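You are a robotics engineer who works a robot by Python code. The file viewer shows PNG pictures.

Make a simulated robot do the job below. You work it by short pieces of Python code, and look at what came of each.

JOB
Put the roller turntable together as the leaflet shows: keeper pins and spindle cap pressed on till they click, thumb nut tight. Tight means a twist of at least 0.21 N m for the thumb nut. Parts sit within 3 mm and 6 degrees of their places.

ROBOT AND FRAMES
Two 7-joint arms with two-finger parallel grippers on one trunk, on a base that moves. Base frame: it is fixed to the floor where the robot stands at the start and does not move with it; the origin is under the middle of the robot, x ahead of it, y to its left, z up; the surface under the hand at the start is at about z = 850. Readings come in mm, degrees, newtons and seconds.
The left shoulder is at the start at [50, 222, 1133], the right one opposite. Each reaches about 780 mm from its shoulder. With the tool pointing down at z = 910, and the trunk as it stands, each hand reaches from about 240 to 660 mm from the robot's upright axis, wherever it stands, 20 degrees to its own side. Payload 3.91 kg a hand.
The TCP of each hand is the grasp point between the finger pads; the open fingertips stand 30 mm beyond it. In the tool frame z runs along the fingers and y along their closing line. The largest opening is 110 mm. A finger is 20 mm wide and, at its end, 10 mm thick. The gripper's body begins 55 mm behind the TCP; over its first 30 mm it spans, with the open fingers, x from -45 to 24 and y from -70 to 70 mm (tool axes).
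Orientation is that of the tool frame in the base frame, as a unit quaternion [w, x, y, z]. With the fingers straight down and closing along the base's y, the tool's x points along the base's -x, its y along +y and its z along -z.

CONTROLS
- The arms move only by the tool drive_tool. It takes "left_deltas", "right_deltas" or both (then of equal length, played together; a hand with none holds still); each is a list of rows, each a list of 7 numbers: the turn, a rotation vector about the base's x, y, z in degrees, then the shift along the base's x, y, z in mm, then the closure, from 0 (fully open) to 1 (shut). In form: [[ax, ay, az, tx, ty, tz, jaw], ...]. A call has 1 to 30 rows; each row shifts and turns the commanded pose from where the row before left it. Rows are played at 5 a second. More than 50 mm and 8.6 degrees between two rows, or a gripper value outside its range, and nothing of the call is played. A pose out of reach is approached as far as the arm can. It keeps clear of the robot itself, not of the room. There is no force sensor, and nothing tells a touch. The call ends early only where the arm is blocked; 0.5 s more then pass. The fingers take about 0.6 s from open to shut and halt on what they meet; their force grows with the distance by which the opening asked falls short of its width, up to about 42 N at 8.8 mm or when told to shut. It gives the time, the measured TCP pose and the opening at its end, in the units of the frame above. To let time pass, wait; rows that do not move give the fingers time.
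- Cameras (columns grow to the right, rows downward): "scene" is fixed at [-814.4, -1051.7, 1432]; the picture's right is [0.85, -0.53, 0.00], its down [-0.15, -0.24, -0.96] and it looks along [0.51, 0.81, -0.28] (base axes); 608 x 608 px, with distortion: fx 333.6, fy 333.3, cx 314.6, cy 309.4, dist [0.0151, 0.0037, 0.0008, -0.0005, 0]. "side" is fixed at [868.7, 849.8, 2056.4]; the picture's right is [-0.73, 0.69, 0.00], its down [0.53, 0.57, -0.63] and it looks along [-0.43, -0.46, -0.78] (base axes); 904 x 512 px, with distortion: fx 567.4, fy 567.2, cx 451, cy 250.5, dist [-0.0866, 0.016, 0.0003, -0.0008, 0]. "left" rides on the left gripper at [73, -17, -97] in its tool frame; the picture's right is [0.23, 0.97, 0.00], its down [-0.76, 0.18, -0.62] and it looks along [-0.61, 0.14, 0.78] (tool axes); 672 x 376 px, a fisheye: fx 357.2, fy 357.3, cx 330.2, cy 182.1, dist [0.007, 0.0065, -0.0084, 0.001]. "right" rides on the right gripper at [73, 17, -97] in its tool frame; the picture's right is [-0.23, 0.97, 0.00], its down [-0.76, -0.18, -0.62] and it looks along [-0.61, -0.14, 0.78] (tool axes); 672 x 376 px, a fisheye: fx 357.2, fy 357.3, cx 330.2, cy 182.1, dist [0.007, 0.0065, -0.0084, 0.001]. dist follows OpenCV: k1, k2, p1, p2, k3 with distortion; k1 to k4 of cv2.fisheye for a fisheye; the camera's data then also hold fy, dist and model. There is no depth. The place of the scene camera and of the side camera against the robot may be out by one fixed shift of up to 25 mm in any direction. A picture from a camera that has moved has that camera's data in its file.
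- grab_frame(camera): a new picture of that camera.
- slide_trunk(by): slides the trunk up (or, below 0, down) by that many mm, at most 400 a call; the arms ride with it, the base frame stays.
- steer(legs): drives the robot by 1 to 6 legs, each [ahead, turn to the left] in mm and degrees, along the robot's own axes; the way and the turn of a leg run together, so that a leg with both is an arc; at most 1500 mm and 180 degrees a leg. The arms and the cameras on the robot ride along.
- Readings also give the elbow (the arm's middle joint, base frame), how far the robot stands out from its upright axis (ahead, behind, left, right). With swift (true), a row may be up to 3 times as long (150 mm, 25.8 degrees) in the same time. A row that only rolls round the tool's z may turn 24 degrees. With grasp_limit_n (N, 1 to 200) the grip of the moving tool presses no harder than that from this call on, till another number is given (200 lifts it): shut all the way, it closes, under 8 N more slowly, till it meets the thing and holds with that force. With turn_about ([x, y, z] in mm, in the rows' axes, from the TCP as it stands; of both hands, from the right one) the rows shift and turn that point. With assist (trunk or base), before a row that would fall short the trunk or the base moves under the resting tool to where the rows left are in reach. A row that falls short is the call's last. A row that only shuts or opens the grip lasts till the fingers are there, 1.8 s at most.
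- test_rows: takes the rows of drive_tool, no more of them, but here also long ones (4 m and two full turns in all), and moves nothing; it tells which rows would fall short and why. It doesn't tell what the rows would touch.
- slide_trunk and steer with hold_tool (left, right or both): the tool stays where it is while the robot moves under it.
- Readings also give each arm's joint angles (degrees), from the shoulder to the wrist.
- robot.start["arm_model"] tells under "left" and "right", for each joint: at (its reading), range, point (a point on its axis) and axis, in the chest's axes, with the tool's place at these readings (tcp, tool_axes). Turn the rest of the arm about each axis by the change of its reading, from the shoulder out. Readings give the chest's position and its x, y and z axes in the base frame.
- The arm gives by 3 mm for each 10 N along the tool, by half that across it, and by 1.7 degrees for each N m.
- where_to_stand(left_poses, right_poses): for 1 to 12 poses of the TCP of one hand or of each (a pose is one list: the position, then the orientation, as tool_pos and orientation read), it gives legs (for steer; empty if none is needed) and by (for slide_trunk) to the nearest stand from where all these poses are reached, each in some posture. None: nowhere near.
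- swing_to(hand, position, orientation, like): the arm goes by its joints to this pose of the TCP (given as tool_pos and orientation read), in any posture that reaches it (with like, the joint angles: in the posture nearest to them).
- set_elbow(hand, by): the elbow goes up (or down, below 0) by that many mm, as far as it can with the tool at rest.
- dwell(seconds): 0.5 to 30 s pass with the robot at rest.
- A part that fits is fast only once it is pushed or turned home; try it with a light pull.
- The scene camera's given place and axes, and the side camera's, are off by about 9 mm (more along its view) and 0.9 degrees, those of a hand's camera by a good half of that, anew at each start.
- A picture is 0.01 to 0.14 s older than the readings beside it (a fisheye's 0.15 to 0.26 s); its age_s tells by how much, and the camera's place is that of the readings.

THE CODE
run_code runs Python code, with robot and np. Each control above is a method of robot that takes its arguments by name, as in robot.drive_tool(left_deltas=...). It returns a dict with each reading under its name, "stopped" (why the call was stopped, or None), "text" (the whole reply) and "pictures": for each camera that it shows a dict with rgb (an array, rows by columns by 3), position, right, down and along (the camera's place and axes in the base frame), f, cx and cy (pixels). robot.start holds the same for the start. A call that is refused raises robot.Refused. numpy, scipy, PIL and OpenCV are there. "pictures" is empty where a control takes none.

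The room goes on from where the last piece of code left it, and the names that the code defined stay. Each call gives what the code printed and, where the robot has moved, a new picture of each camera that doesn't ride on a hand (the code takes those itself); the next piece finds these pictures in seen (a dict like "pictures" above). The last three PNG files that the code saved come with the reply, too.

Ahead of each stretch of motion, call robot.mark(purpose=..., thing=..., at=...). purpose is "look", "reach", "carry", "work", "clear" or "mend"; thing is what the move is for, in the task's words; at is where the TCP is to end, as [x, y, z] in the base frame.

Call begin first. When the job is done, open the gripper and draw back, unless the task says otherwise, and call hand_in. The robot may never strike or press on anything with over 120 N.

Request:
begin()

```text
The code runs in /workdir/runs/start0.
time: 0.0
left_tool_pos: [446.7, 7.2, 1151.6]
left_orientation: [0.0, 0.0, 1.0, 0.0]
left_grip_width: 109.9
left_joint angles: [113.6, 9.6, -83.5, 72.2, -70.2, 106.5, -113.1]
left_elbow: [320.3, 251.8, 1254.0]
right_tool_pos: [325.9, -423.9, 1130.3]
right_orientation: [0.0, -0.001, 1.0, 0.0]
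right_grip_width: 110.3
right_joint angles: [6.8, 110.9, 13.5, 104.7, 116.1, -103.3, 19.1]
right_elbow: [55.4, -497.7, 1244.1]
trunk travel left (down, up): [-375.0, 107.0]
robot x, y, heading: [1.7, 1.5, -0.1]
stands out: [491.0, 293.0, 316.0, 566.0]
chest position: [-0.9, 0.5, 1133.5]
chest axes: [[1.0, 0.0, 0.0], [0.0, 1.0, 0.0], [0.0, 0.0, 1.0]]
at 0 s; pictures: scene, side
```

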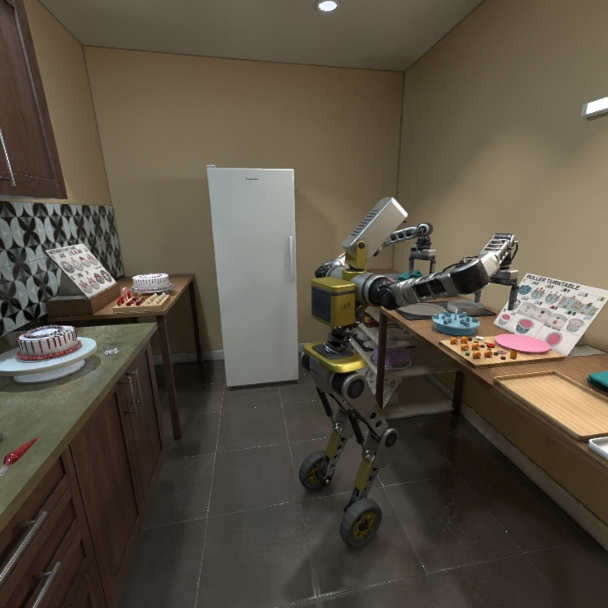

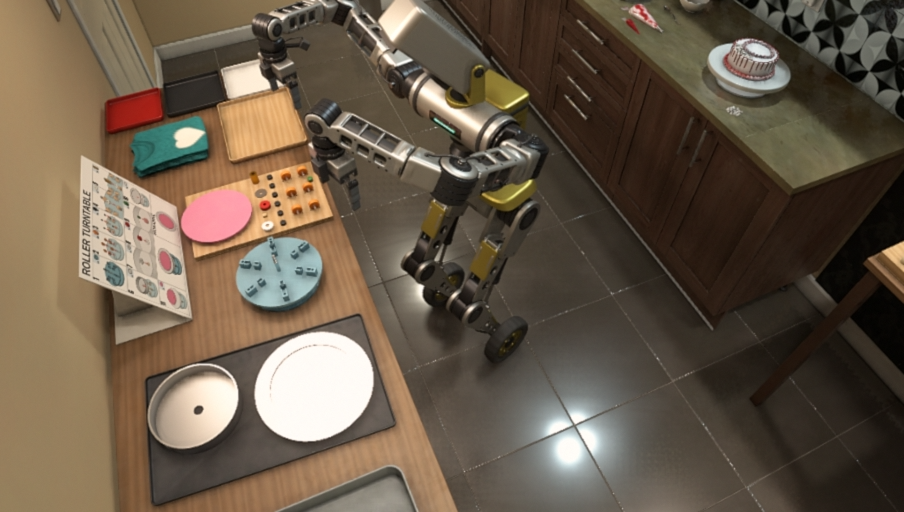

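```python
from PIL import Image
import cv2, json
print({k:(v if k not in('pictures','text') else '...') for k,v in robot.start.items()})
P={}
for c in ['left','right','side','scene']:
    r=robot.grab_frame(camera=c)
    P[c]=r['pictures'][c]
    print(c,{k:v for k,v in P[c].items() if k!='rgb'})
Image.fromarray(P['left']['rgb']).resize((1344,752),Image.LANCZOS).save('l.png')
Image.fromarray(P['right']['rgb']).resize((1344,752),Image.LANCZOS).save('r.png')
Image.fromarray(P['side']['rgb'][130:350,60:350]).resize((1450,1100),Image.LANCZOS).save('s.png')
```

```text
{'stopped': None, 'text': '...', 'time': 0.0, 'left_tool_pos': [446.7, 7.2, 1151.6], 'left_orientation': [0.0, 0.0, 1.0, 0.0], 'left_grip_width': 109.9, 'left_joint angles': [113.6, 9.6, -83.5, 72.2, -70.2, 106.5, -113.1], 'left_elbow': [320.3, 251.8, 1254.0], 'right_tool_pos': [325.9, -423.9, 1130.3], 'right_orientation': [0.0, -0.001, 1.0, 0.0], 'right_grip_width': 110.3, 'right_joint angles': [6.8, 110.9, 13.5, 104.7, 116.1, -103.3, 19.1], 'right_elbow': [55.4, -497.7, 1244.1], 'trunk travel left (down, up)': [-375.0, 107.0], 'robot x, y, heading': [1.7, 1.5, -0.1], 'stands out': [491.0, 293.0, 316.0, 566.0], 'chest position': [-0.9, 0.5, 1133.5], 'chest axes': [[1.0, 0.0, 0.0], [0.0, 1.0, 0.0], [0.0, 0.0, 1.0]], 'pictures': '...', 'arm_model': {'left': {'at': [113.64, 9.61, -83.45, 72.2, -70.25, 106.46, -113.11], 'range': [[-66.0, 170.0], [-23.0, 147.0], [-147.0, 147.0], [2.0, 144.0], [-164.0, 164.0], [-115.0, 115.0], [-172.0, 172.0]], 'point': [[50.0, 157.8, 0.0], [50.0, 222.2, 0.0], [130.6, 237.1, 35.3], [320.9, 252.3, 121.1], [372.2, 180.2, 153.7], [446.1, 7.6, 209.2], [446.1, 7.6, 154.2]], 'axis': [[0.0, -1.0, 0.0], [-0.4009, 0.0, 0.9161], [-0.9033, -0.1669, -0.3953], [0.4158, -0.1124, -0.9025], [-0.3772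, 0.8816, -0.2836], [0.9194, 0.3934, 0.0001], [-0.0002, 0.0003, 1.0]], 'slides': [False, False, False, False, False, False, False], 'tcp': [446.2, 7.5, 19.2], 'tool_axes': [[-1.0, -0.001, -0.0002], [-0.001, 1.0, -0.0003], [0.0002, -0.0003, -1.0]]}, 'right': {'at': [6.81, 110.93, 13.46, 104.74, 116.07, -103.3, 19.08], 'range': [[-66.0, 170.0], [-23.0, 147.0], [-147.0, 147.0], [2.0, 144.0], [-164.0, 164.0], [-115.0, 115.0], [-172.0, 172.0]], 'point': [[50.0, -157.8, 0.0], [50.0, -222.2, 0.0], [46.2, -305.6, 31.7], [56.2, -498.5, 112.2], [144.9, -486.9, 141.9], [325.0, -424.6, 187.0], [325.0, -424.5, 132.0]], 'axis': [[0.0, -1.0, 0.0], [-0.9929, 0.0, -0.1186], [-0.0424, -0.934, 0.3547], [-0.3389, 0.3474, 0.8743], [0.9197, 0.3181, 0.2301], [0.327, -0.945, -0.0004], [0.0, 0.0004, -1.0]], 'slides': [False, False, False, False, False, False, False], 'tcp': [325.0, -424.5, -3.0], 'tool_axes': [[-1.0, -0.0001, 0.0], [-0.0001, 1.0, 0.0004], [0.0, 0.0004, -1.0]]}}}
left {'position': array([ 373.7,  -10.3, 1249.2]), 'right': array([-0.2259,  0.9741, -0.0025]), 'down': array([0.7603, 0.1779, 0.6247]), 'along': array([ 0.609 ,  0.1392, -0.7809]), 'f': 357.2, 'cx': 330.2, 'cy': 182.1, 'fy': 357.3, 'dist': array([ 0.007 ,  0.0065, -0.0084,  0.001 ]), 'model': 'fisheye', 'age_s': 0.21}
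right {'position': array([ 253.7, -408.4, 1228.7]), 'right': array([2.263e-01, 9.741e-01, 1.000e-04]), 'down': array([ 0.762 , -0.1771,  0.6228]), 'along': array([ 0.6067, -0.1408, -0.7824]), 'f': 357.2, 'cx': 330.2, 'cy': 182.1, 'fy': 357.3, 'dist': array([ 0.007 ,  0.0065, -0.0084,  0.001 ]), 'model': 'fisheye', 'age_s': 0.168}
side {'position': array([ 868.7,  849.8, 2056.4]), 'right': array([-0.7284,  0.6852,  0.    ]), 'down': array([ 0.5336,  0.5673, -0.6272]), 'along': array([-0.4298, -0.4569, -0.7788]), 'f': 567.4, 'cx': 451.0, 'cy': 250.5, 'fy': 567.2, 'dist': array([-0.0866,  0.016 ,  0.0003, -0.0008,  0.    ]), 'model': 'radial', 'age_s': 0.11}
scene {'position': array([ -814.4, -1051.7,  1432. ]), 'right': array([ 0.8475, -0.5308,  0.    ]), 'down': array([-0.1497, -0.2391, -0.9594]), 'along': array([ 0.5093,  0.8131, -0.2821]), 'f': 333.6, 'cx': 314.6, 'cy': 309.4, 'fy': 333.3, 'dist': array([ 0.0151,  0.0037,  0.0008, -0.0005,  0.    ]), 'model': 'radial', 'age_s': 0.11}
at 0 s; pictures: l.png, r.png, s.png
```

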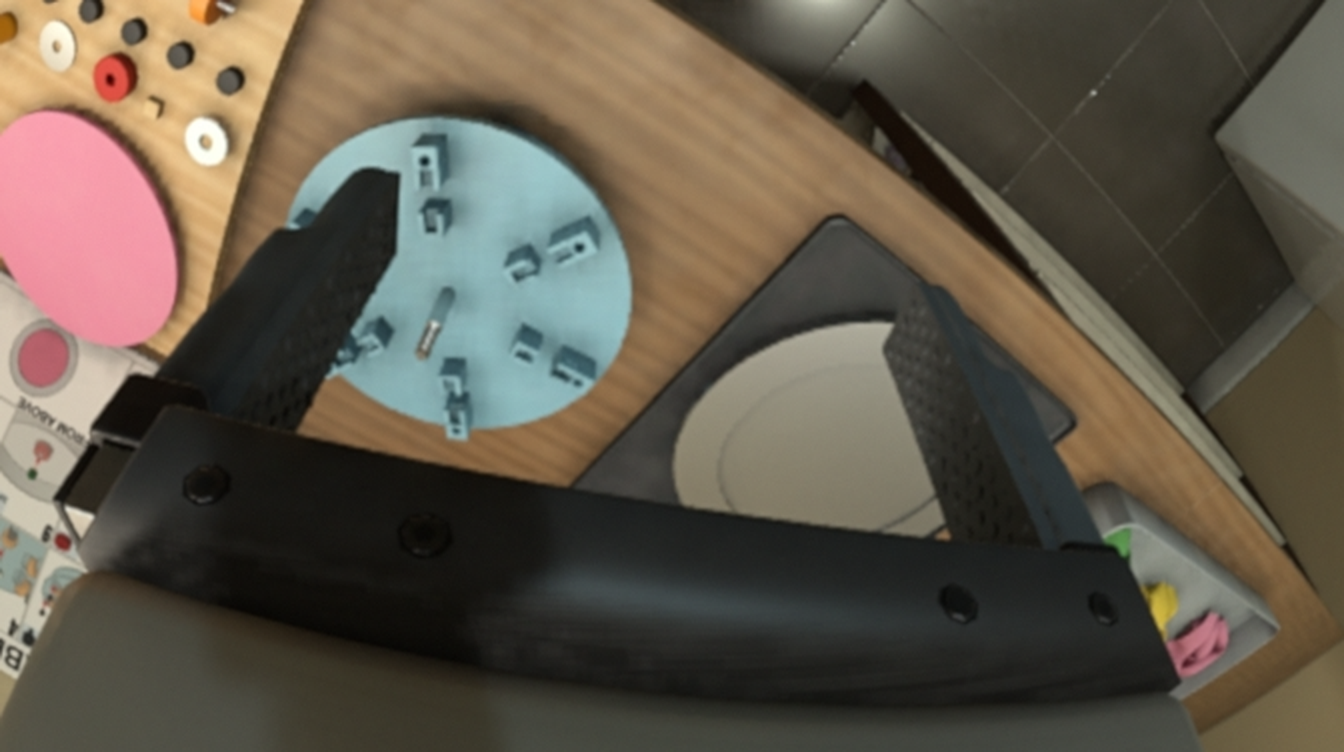

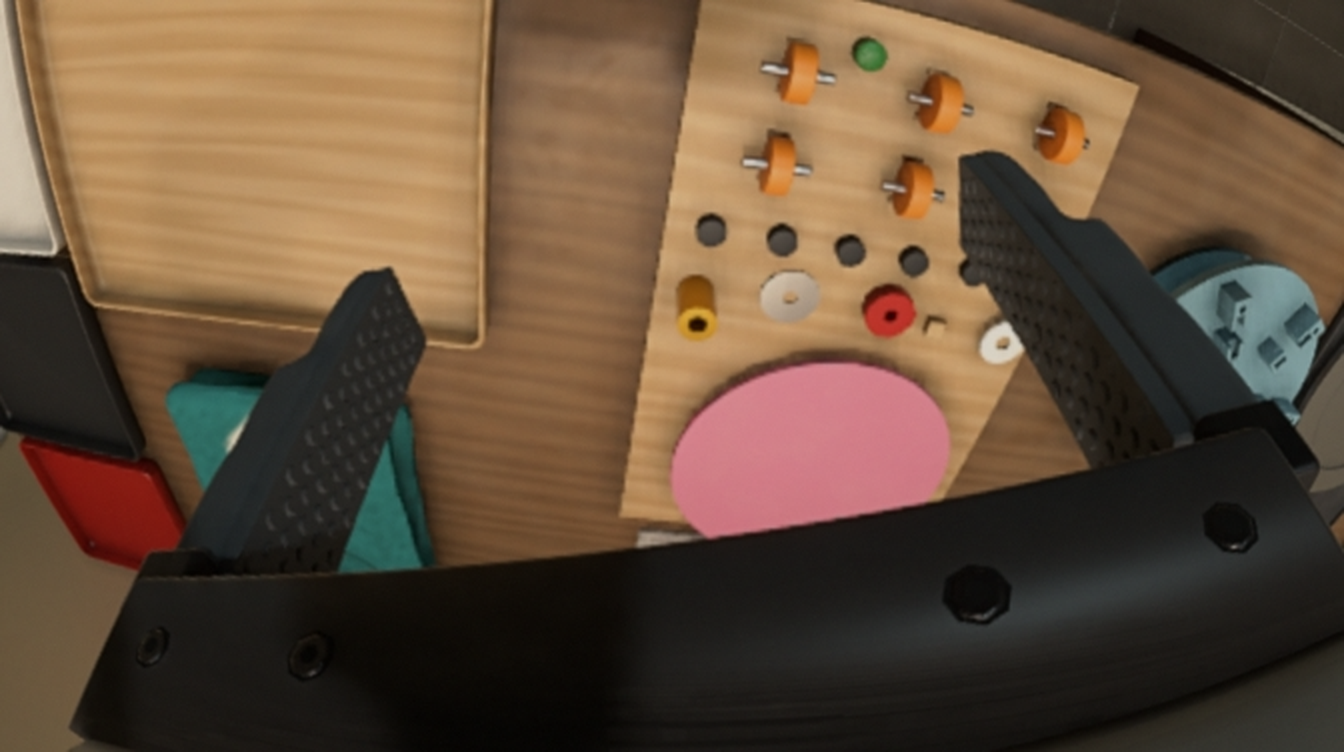

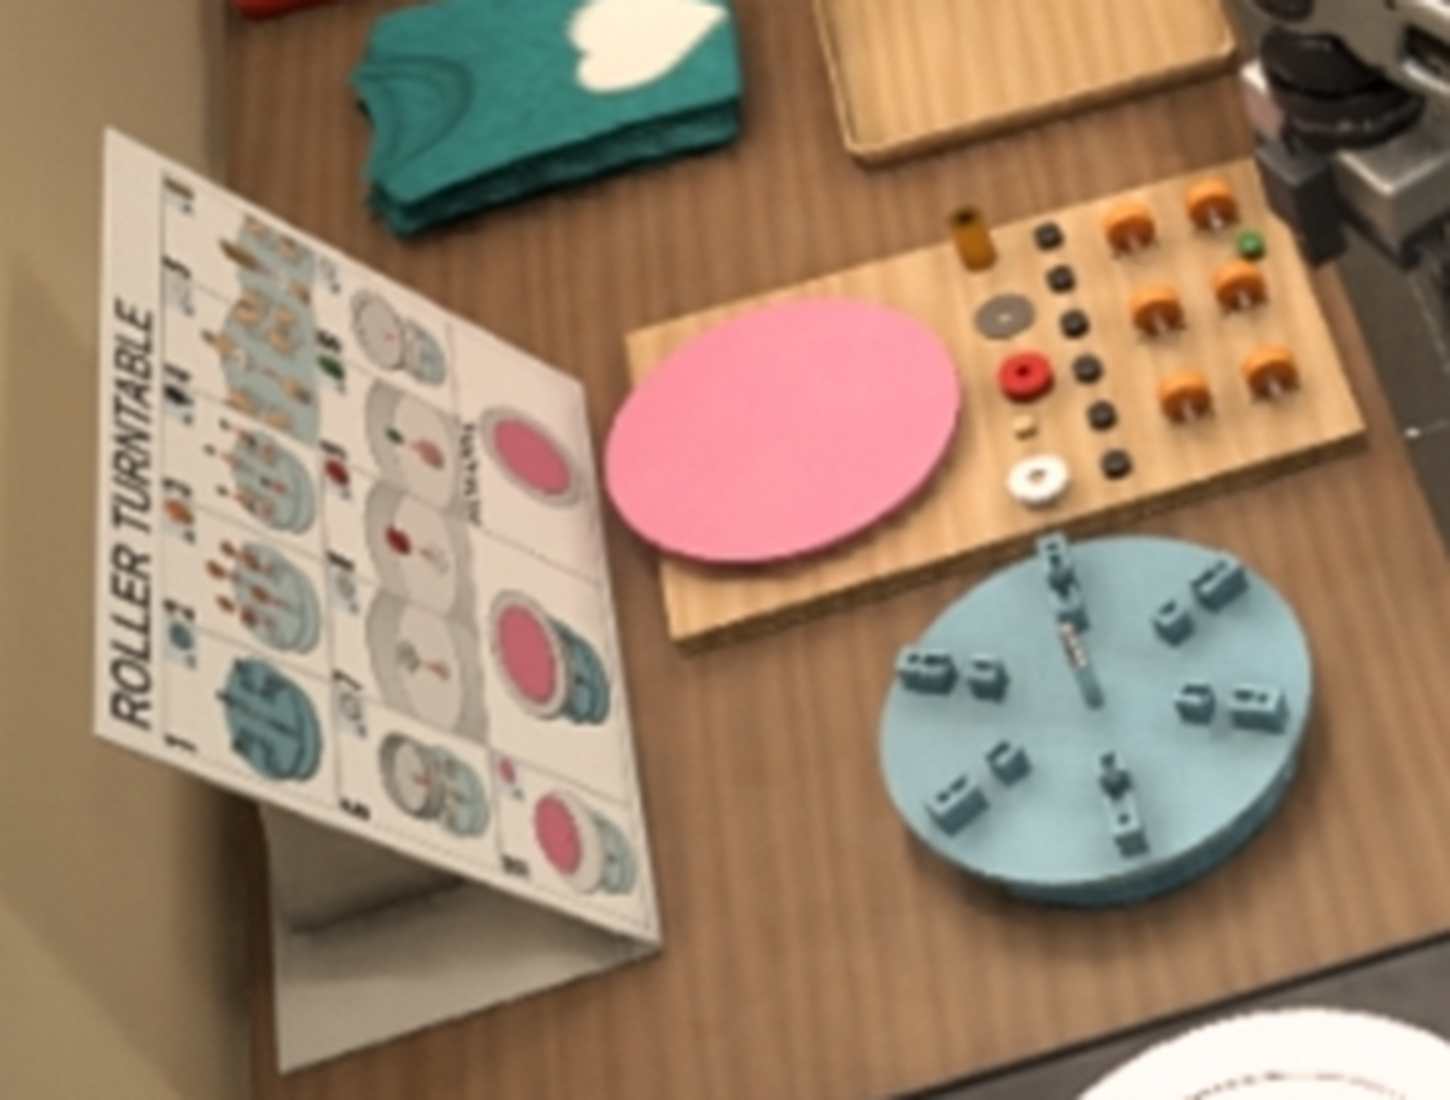

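```python
from scipy.spatial.transform import Rotation as Rot
def camR(p):
    R=np.array([p['right'],p['down'],p['along']],float).T
    u,s,vt=np.linalg.svd(R); return u@vt
def Kof(p): return np.array([[p['f'],0,p['cx']],[0,p['fy'],p['cy']],[0,0,1.]])
def proj(p,X):
    X=np.asarray(X,float); sh=X.shape[:-1]
    Xc=(X.reshape(-1,3)-p['position'])@camR(p)
    d=p['dist']
    if p['model']=='fisheye':
        r=np.hypot(Xc[:,0],Xc[:,1]); th=np.arctan2(r,Xc[:,2])
        td=th*(1+d[0]*th**2+d[1]*th**4+d[2]*th**6+d[3]*th**8)
        s=td/np.maximum(r,1e-9); x=Xc[:,0]*s; y=Xc[:,1]*s
    else:
        a=Xc[:,0]/Xc[:,2]; b=Xc[:,1]/Xc[:,2]; r2=a*a+b*b
        k=1+d[0]*r2+d[1]*r2**2+d[4]*r2**3
        x=a*k+2*d[2]*a*b+d[3]*(r2+2*a*a); y=b*k+d[2]*(r2+2*b*b)+2*d[3]*a*b
    return np.stack([x*p['f']+p['cx'],y*p['fy']+p['cy']],-1).reshape(sh+(2,))
def ray(p,uv):
    uv=np.asarray(uv,float); sh=uv.shape[:-1]; uv=uv.reshape(-1,2)
    d=p['dist']
    if p['model']=='fisheye':
        x=(uv[:,0]-p['cx'])/p['f']; y=(uv[:,1]-p['cy'])/p['fy']; td=np.hypot(x,y); th=td.copy()
        for i in range(20):
            th=td/(1+d[0]*th**2+d[1]*th**4+d[2]*th**6+d[3]*th**8)
        s=np.sin(th)/np.maximum(td,1e-9); v=np.stack([x*s,y*s,np.cos(th)],-1)
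    else:
        n=cv2.undistortPoints(uv.reshape(-1,1,2),Kof(p),np.array(d,float)).reshape(-1,2)
        v=np.c_[n,np.ones(len(n))]; v/=np.linalg.norm(v,axis=1,keepdims=True)
    return (v@camR(p).T).reshape(sh+(3,))
def onz(p,uv,z):
    v=ray(p,uv); t=(z-p['position'][2])/v[...,2]
    return p['position']+v*t[...,None]
def tri(obs):
    A=np.zeros((3,3));b=np.zeros(3)
    for p,uv in obs:
        v=ray(p,uv); M=np.eye(3)-np.outer(v,v); A+=M; b+=M@p['position']
    X=np.linalg.solve(A,b)
    return X,[np.round(proj(p,X)-np.array(uv),1) for p,uv in obs]
def sample(p,X,interp=cv2.INTER_CUBIC):
    uv=proj(p,X).astype(np.float32)
    return cv2.remap(p['rgb'],uv[...,0],uv[...,1],interp)
def topview(p,z,x0,x1,y0,y1,s=3,grid=50):
    # up=+x, left=+y
    xs=np.arange(x1,x0,-1/s); ys=np.arange(y1,y0,-1/s)
    Y,X=np.meshgrid(ys,xs); im=sample(p,np.stack([X,Y,np.full_like(X,z)],-1)).copy()
    if grid:
        for x in np.arange(np.ceil(x0/grid)*grid,x1,grid):
            r=int(round((x1-x)*s)); cv2.line(im,(0,r),(12,r),(255,255,0),1); cv2.putText(im,'%d'%x,(14,r+4),0,0.4,(255,255,0),1)
            for y in np.arange(np.ceil(y0/grid)*grid,y1,grid):
                c=int(round((y1-y)*s)); cv2.drawMarker(im,(c,r),(0,255,255),cv2.MARKER_CROSS,7,1)
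        for y in np.arange(np.ceil(y0/grid)*grid,y1,grid):
            c=int(round((y1-y)*s)); cv2.putText(im,'%d'%y,(c-12,12),0,0.4,(255,255,0),1)
    return im
def save(im,n): Image.fromarray(im).save(n)
def crop(p,u0,v0,u1,v1,s,n=None,ticks=20):
    im=p['rgb'] if isinstance(p,dict) else p
    im=cv2.resize(im[v0:v1,u0:u1],None,fx=s,fy=s,interpolation=cv2.INTER_CUBIC)
    if ticks:
        for u in range(-(-u0//ticks)*ticks,u1,ticks):
            c=int((u-u0+.5)*s); cv2.line(im,(c,0),(c,8),(255,255,0),1); cv2.putText(im,str(u),(c-10,20),0,0.4,(255,255,0),1)
        for v in range(-(-v0//ticks)*ticks,v1,ticks):
            c=int((v-v0+.5)*s); cv2.line(im,(0,c),(8,c),(255,255,0),1); cv2.putText(im,str(v),(10,c+4),0,0.4,(255,255,0),1)
    if n: save(im,n)
    return im
P0=P
save(topview(P['side'],850,200,900,-550,600,1.3),'t.png')
crop(P['scene'],420,260,608,400,7,'sc.png')
# leaflet corners
c_side=[(81.3,155.5),(176.5,206.5),(192,318.5),(79,277)]
c_scene=[(608,291),(565,357),(494,323),(526,273)]
for a,b in zip(c_side,c_scene): print(tri([(P['side'],a),(P['scene'],b)]))
print(tri([(P['left'],(57,39)),(P['right'],(445,156)),(P['side'],(265,205))]))
```

```text
(array([ 828.3396913 , -570.81227561, 1128.06195628]), [array([-1.4, -1.2]), array([-1.1,  0.8])])
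(array([ 687.18435612, -530.35865898,  866.22584257]), [array([-2.1, -1.2]), array([-1.8,  0.8])])
(array([ 838.82290072, -143.5745533 ,  869.21652896]), [array([-4.7, -1.9]), array([-2.4,  1. ])])
(array([ 977.35117737, -191.7792571 , 1125.19428693]), [array([-3.7, -2.2]), array([-1.6,  1.1])])
(array([ 506.12475285, -321.73167317,  890.23309402]), [array([-2.4, -5.3]), array([ 4.9, -2.5]), array([-3.3,  1.1])])
at 0 s; pictures: t.png, sc.png
```

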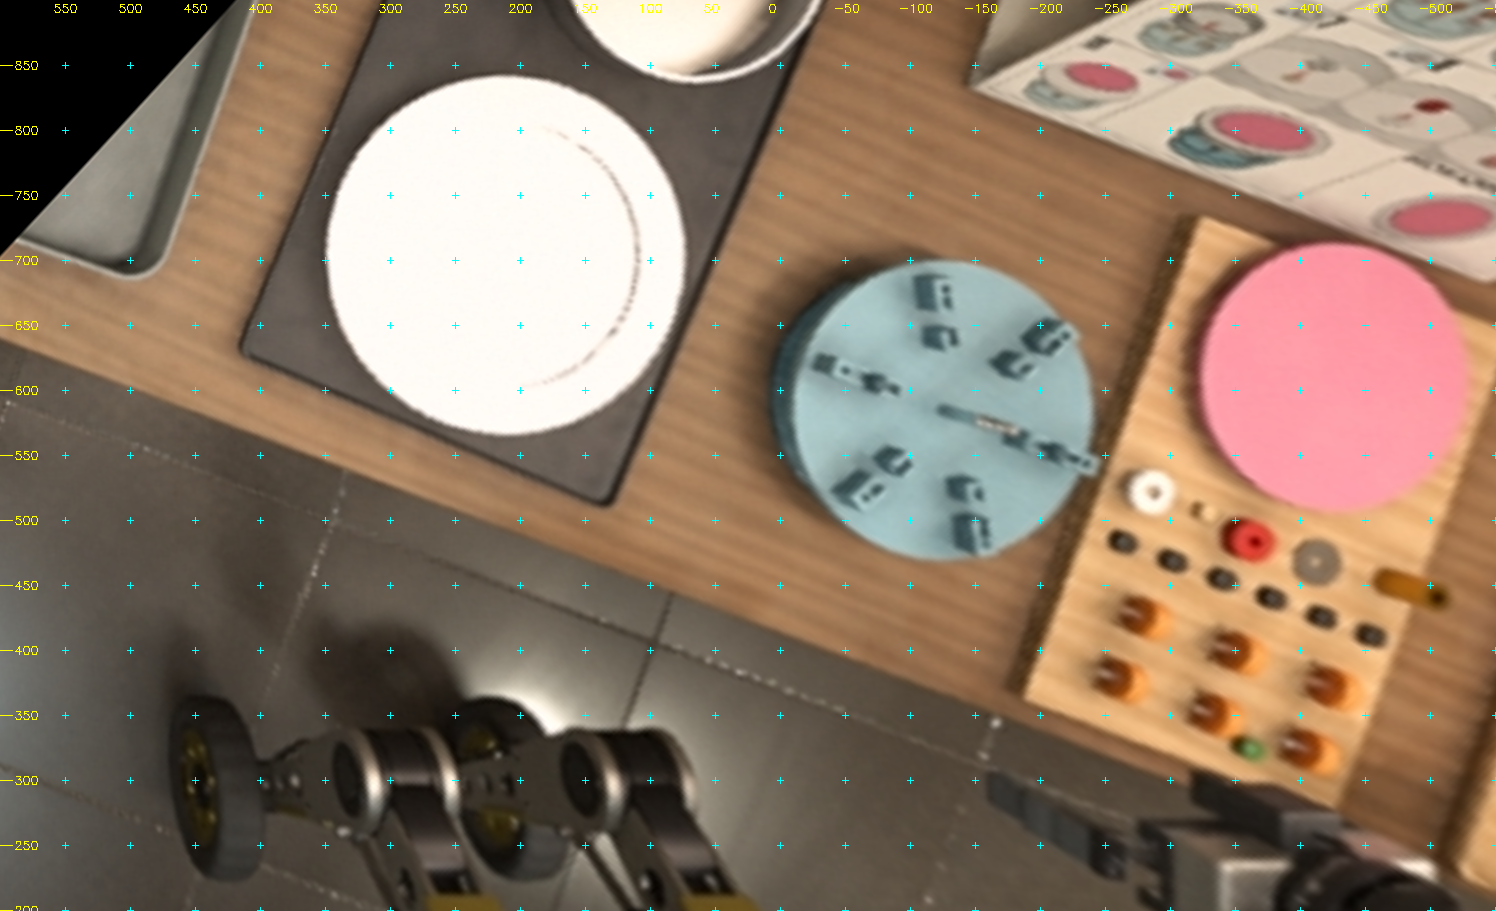

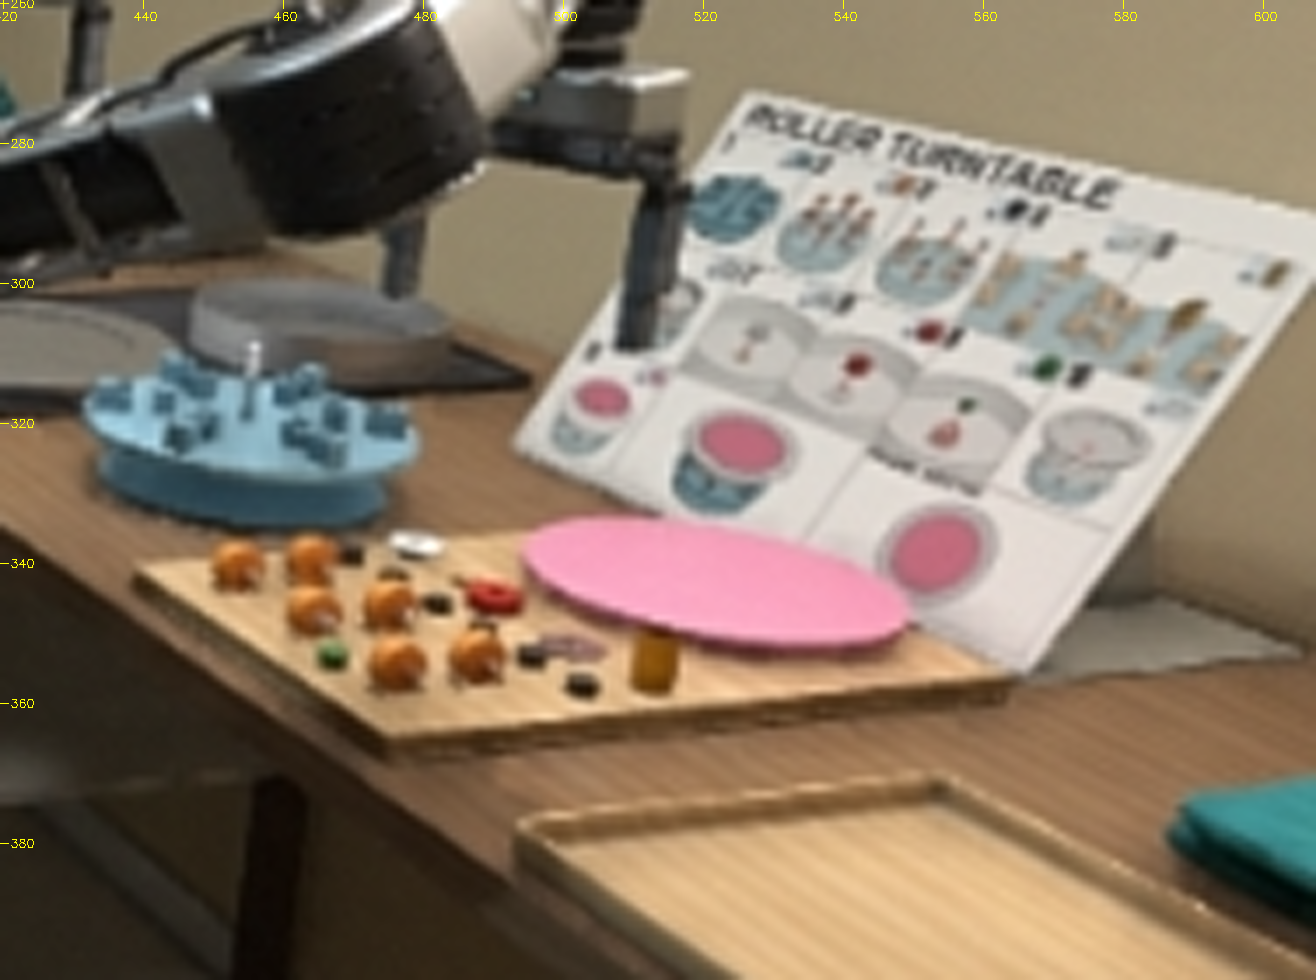

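```python
def avg(c,n=6):
    ps=[robot.grab_frame(camera=c)['pictures'][c] for i in range(n)]
    p=dict(ps[-1]); p['rgb']=np.clip(np.mean([q['rgb'].astype(float) for q in ps],0)+.5,0,255).astype(np.uint8)
    p['diff']=float(np.abs(ps[0]['rgb'].astype(float)-ps[-1]['rgb']).mean())
    return p
S0=avg('side'); C0=avg('scene'); print(S0['diff'],C0['diff'])
def rect(p,cs,W=1260,H=890):
    # cs: TR,BR,BL,TL
    v=ray(p,np.array(cs))@camR(p); n=v[:,:2]/v[:,2:]
    Hm=cv2.getPerspectiveTransform(np.float32([[W,0],[W,H],[0,H],[0,0]]),np.float32(n))
    g=np.stack(np.meshgrid(np.arange(W),np.arange(H)),-1).astype(float)
    q=np.concatenate([g,np.ones((H,W,1))],-1)@Hm.T
    q=q/q[...,2:]
    return sample(p,p['position']+q@camR(p).T*100,cv2.INTER_LANCZOS4)
save(rect(S0,c_side),'a.png'); save(rect(C0,c_scene),'b.png')
crop(S0,135,300,410,512,5,'c.png')
```

```text
0.7958386626567109 0.7998642010041551
at 0 s; pictures: a.png, b.png, c.png
```

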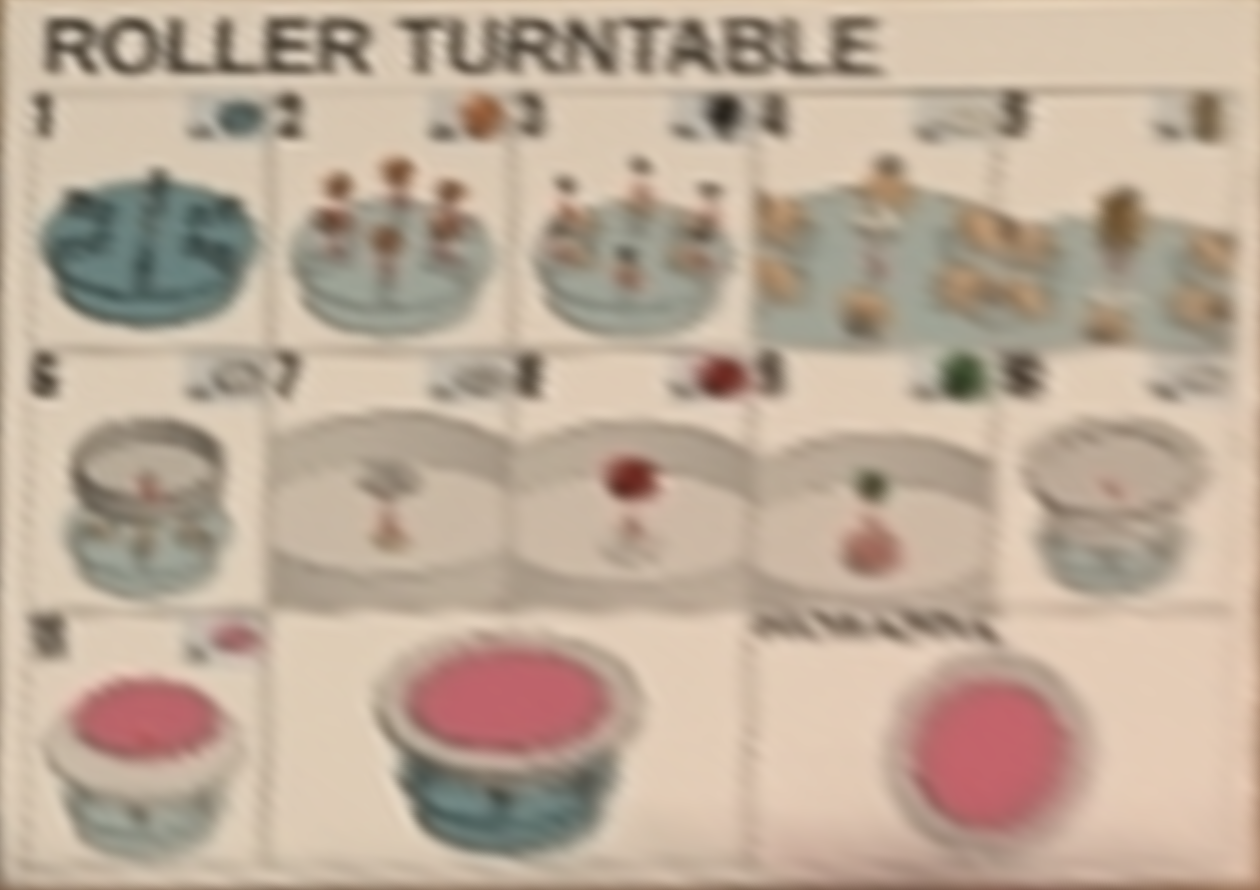

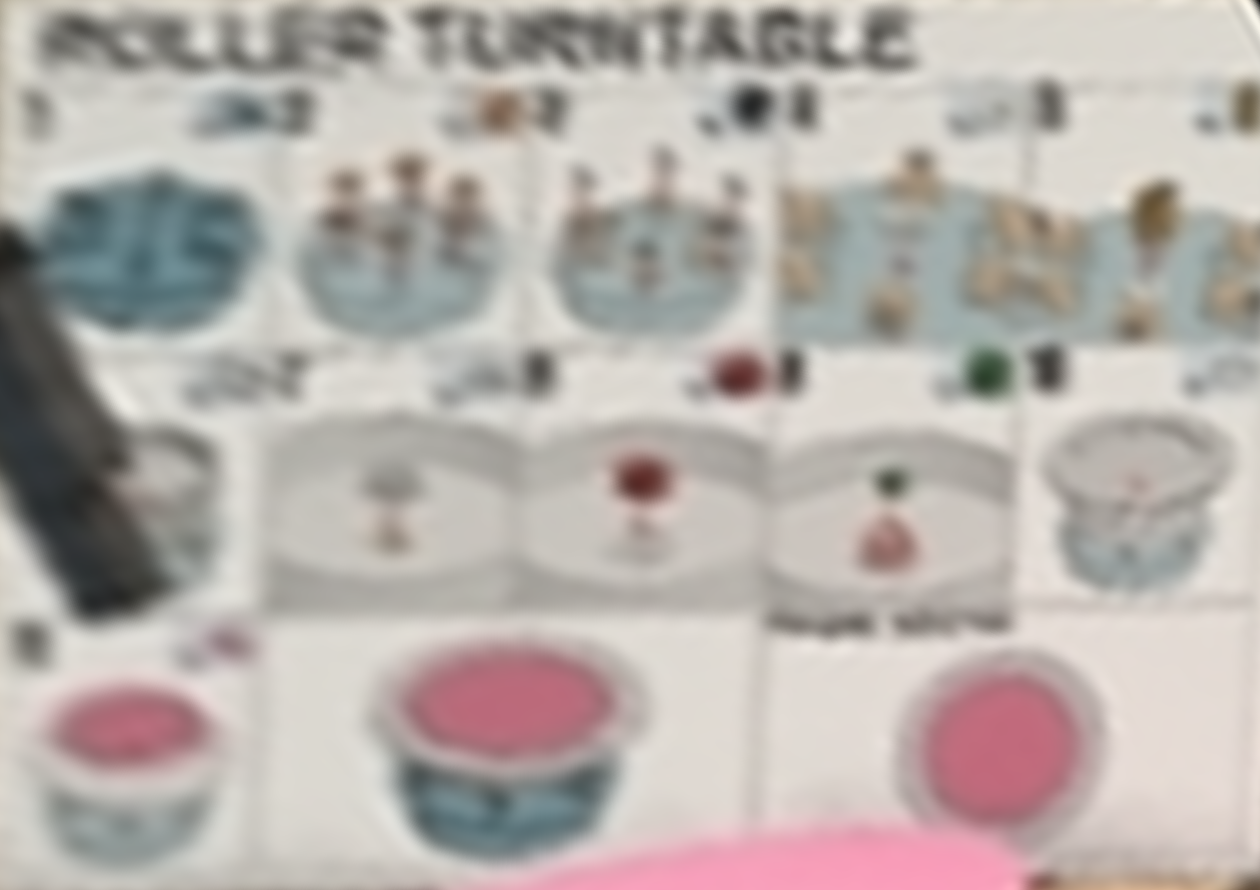

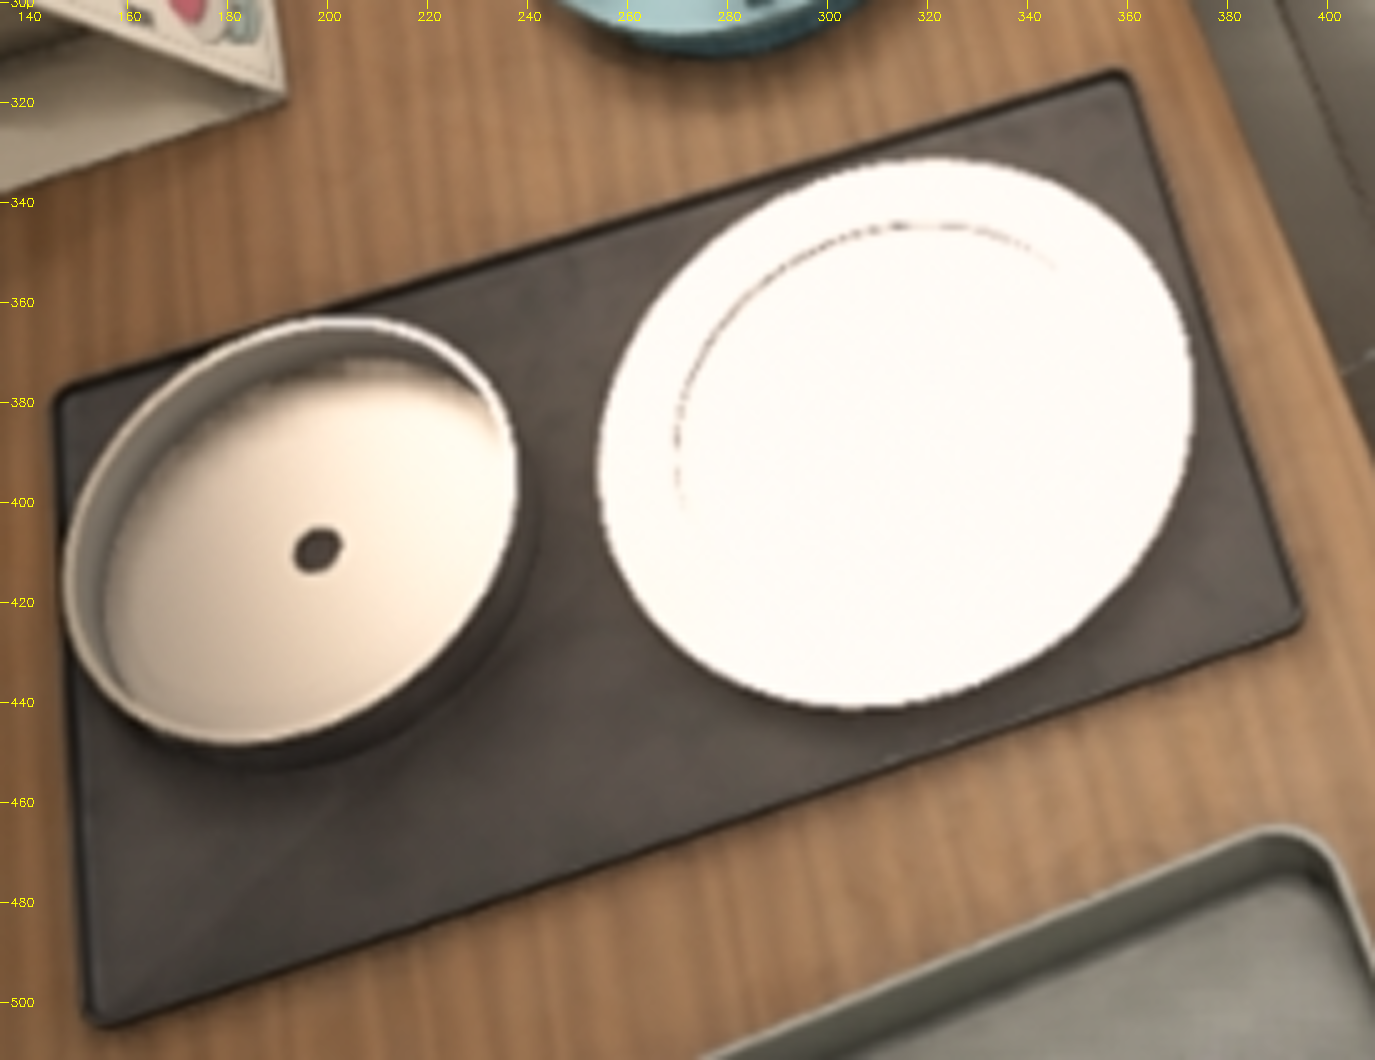

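```python
L0=avg('left'); R0=avg('right')
crop(C0,375,285,510,350,11,'a.png',10)
crop(L0,130,45,330,230,6,'b.png',10)
crop(R0,300,0,580,200,5,'c.png',10)
```

```text
at 0 s; pictures: a.png, b.png, c.png
```

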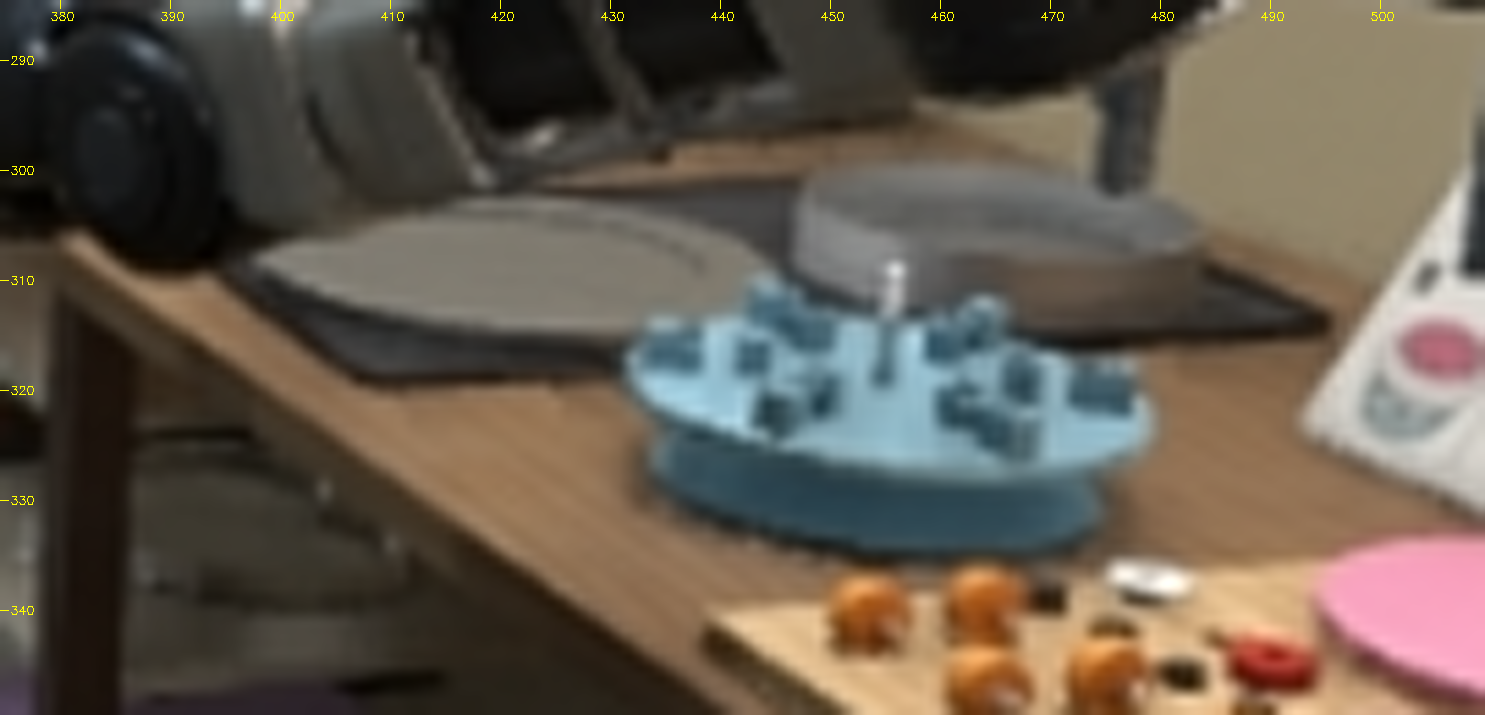

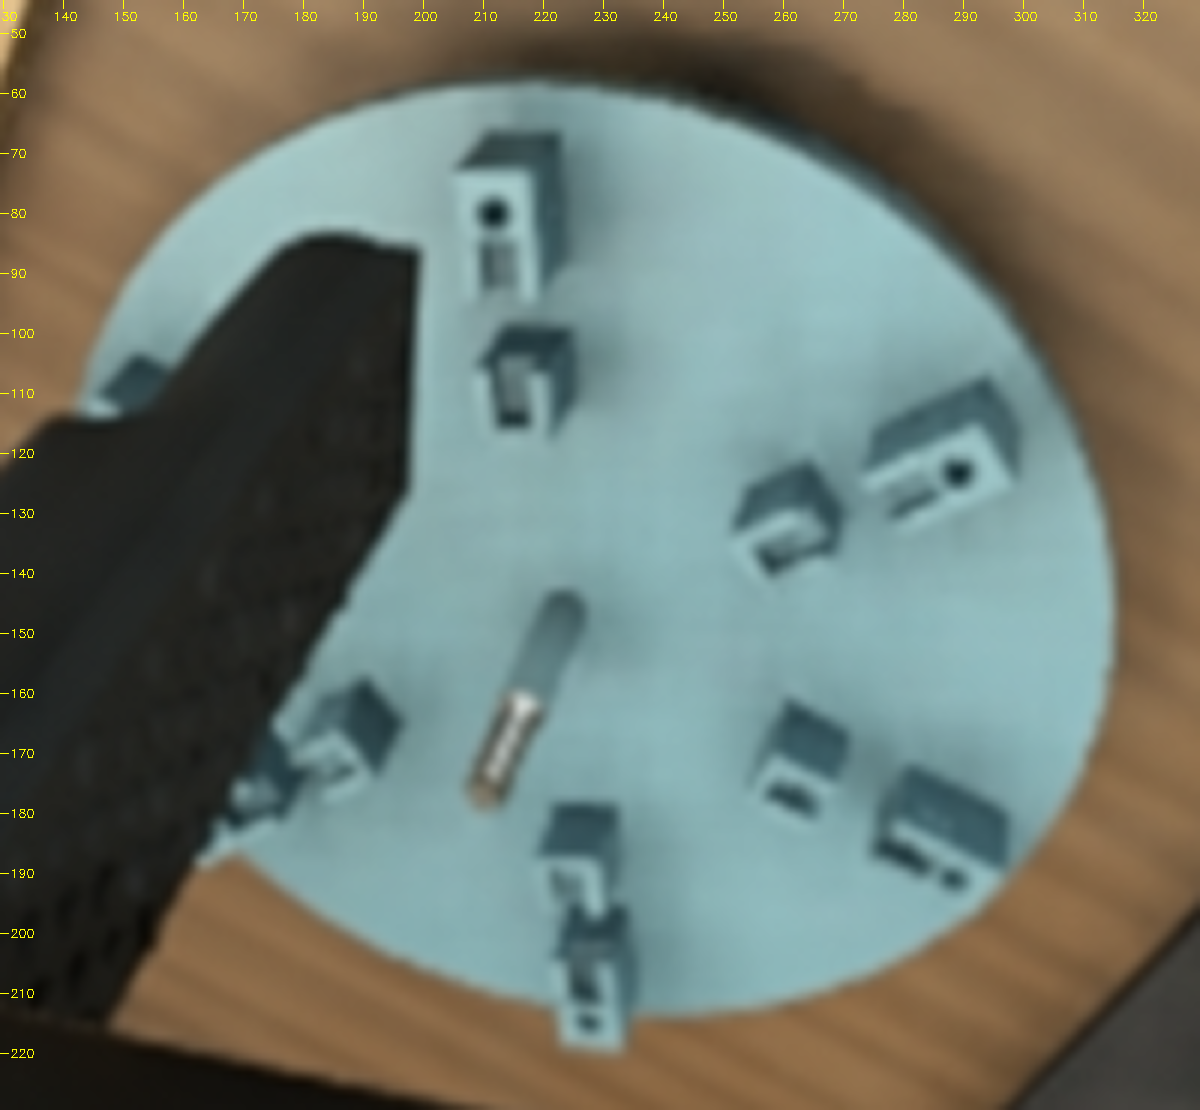

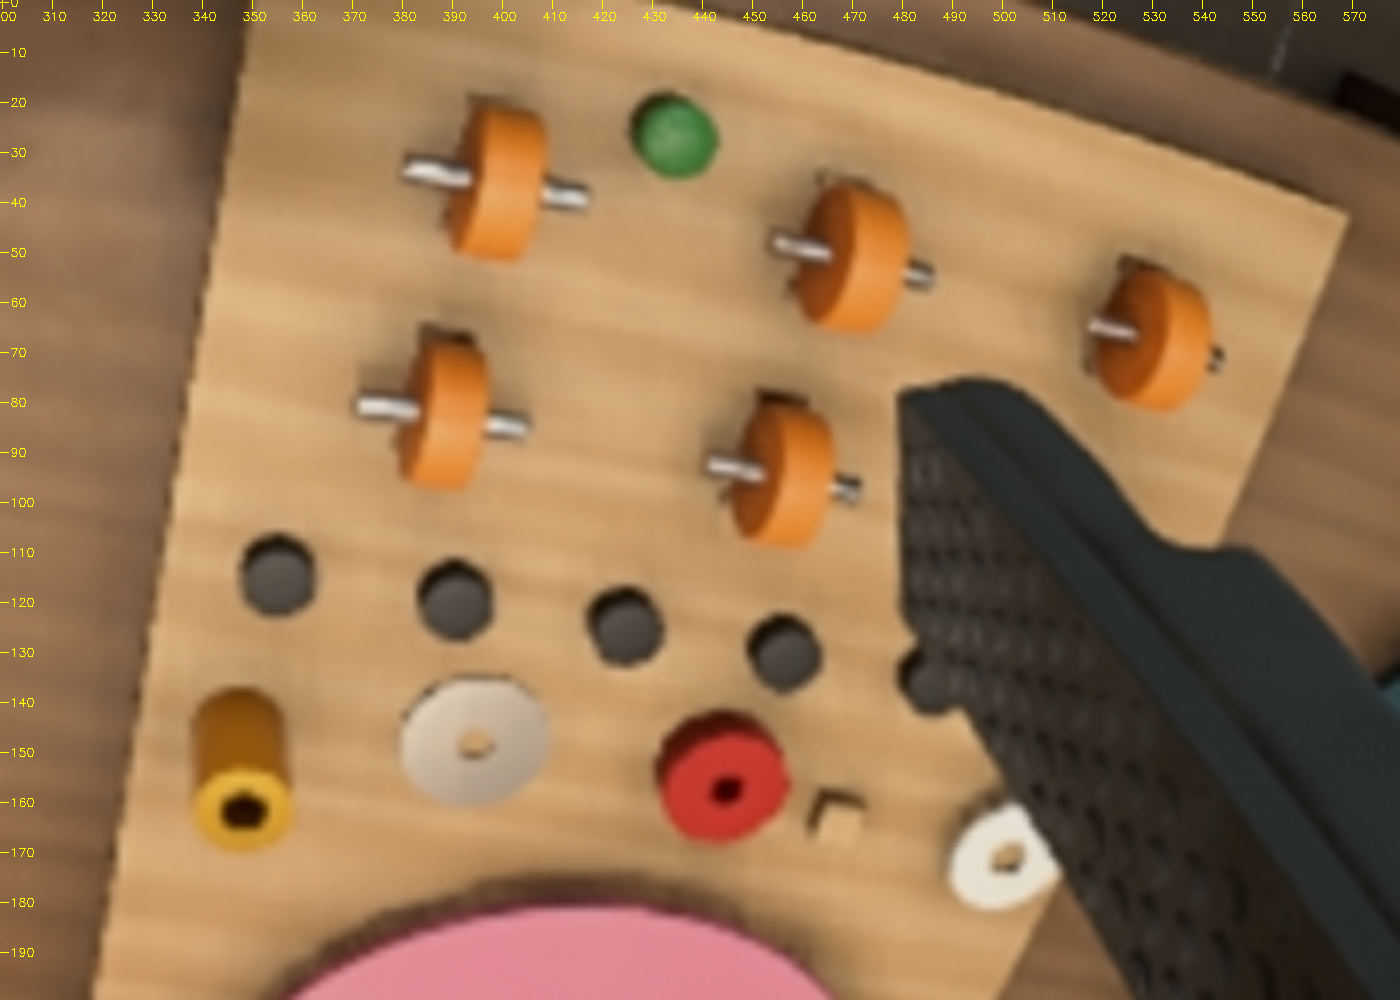

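```python
def S(x,y): return (60+x/5-0.4,130+y/5-0.4)
def Sc(x,y): return (375+x/11-.45,285+y/11-.45)
print('spindle top',tri([(L0,(210,177)),(S0,S(1068,630)),(C0,Sc(897,265))]))
print('spindle foot',tri([(L0,(223.5,146.5)),(S0,S(1096,702)),(C0,Sc(882,382))]))
print('hole',tri([(L0,(211.7,80)),(S0,S(1219,574))]))
print('hole',tri([(L0,(289,123.5)),(S0,S(1261,696))]))
print('hole',tri([(L0,(288,191)),(S0,S(1125,820))]))
print('board corner',tri([(R0,(569,42.5)),(S0,S(1364,428)),(C0,Sc(705,620))]))
print('cap',tri([(R0,(434.5,27)),(S0,S(1250,243)),(C0,(420+333/7,260+655/7))]))
print('nut',tri([(R0,(445,157.5)),(L0,(55,39.7)),(S0,S(1024,371)),(C0,Sc(1275,655))]))
print('white',tri([(R0,(501,171)),(L0,(102.5,70.5)),(S0,S(1038,476)),(C0,Sc(1150,578))]))
print('sleeve top',tri([(R0,(348,161.5)),(S0,S(965,217)),(C0,(420+655/7,260+637/7))]))
print('drum hole',onz(S0,(197.5,409.5),856))
for uv in [(360,313),(395,424),(153,505),(145,378)]: print('mat',onz(S0,uv,853))
for uv in [(455,505),(330,200),(380,320)]: print('edge',onz(S0,uv,850))
save(topview(R0,868,250,750,-600,-150,2),'a.png')
save(topview(L0,850,400,900,-300,450,1.6),'b.png')
crop(C0,280,170,500,560,3,'c.png')
```

```text
spindle top (array([605.38631691, -80.84878558, 972.96912098]), [array([ 0.8, -3.8]), array([-3.8, -0.6]), array([-1.4, -0.1])])
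spindle foot (array([606.06566947, -79.83719497, 916.67757287]), [array([ 1.3, -2.8]), array([-3.9, -0.8]), array([-1.5,  0.1])])
hole (array([515.89020891, -88.356916  , 937.17820111]), [array([ 5.8, -3.6]), array([-2.4, -1. ])])
hole (array([546.54595716,  -6.70591249, 938.68018731]), [array([ 6. , -4.1]), array([-2.8, -0.8])])
hole (array([636.2267113 ,   6.52156437, 934.70169446]), [array([ 5.4, -3.5]), array([-2.9, -1.2])])
board corner (array([ 383.2347778 , -166.4208991 ,  881.00045207]), [array([-1. , -4.7]), array([-3.3,  0.4]), array([-1.4, -0.5])])
cap (array([ 348.29266868, -329.13424044,  888.81851463]), [array([-2. , -4.4]), array([-3.2,  0.1]), array([-1.9, -0.4])])
nut (array([ 507.61351617, -326.08738566,  892.1812079 ]), [array([ 1.9, -1.4]), array([-3.8, -4.5]), array([-4.1,  1.2]), array([-1.9,  0. ])])
white (array([ 543.52504334, -251.88178364,  892.58974683]), [array([ 1.6, -1.7]), array([-3.1, -4. ]), array([-4.2,  0.9]), array([-1.8, -0.1])])
sleeve top (array([ 468.26179181, -440.61855109,  914.02576526]), [array([-1.8, -4.5]), array([-2.8, -0.2]), array([-1.7, -0.4])])
drum hole [939.03048244  89.40789196 856.        ]
mat [508.77733903 134.14916316 853.        ]
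mat [630.19796154 416.6054367  853.        ]
mat [1112.64939377  213.90635985  853.        ]
mat [995.8009849  -69.49866121 853.        ]
edge [651.72417724 631.29477625 850.        ]
edge [ 331.99256549 -242.43786664  850.        ]
edge [484.02861042 182.88791108 850.        ]
at 0 s; pictures: a.png, b.png, c.png
```

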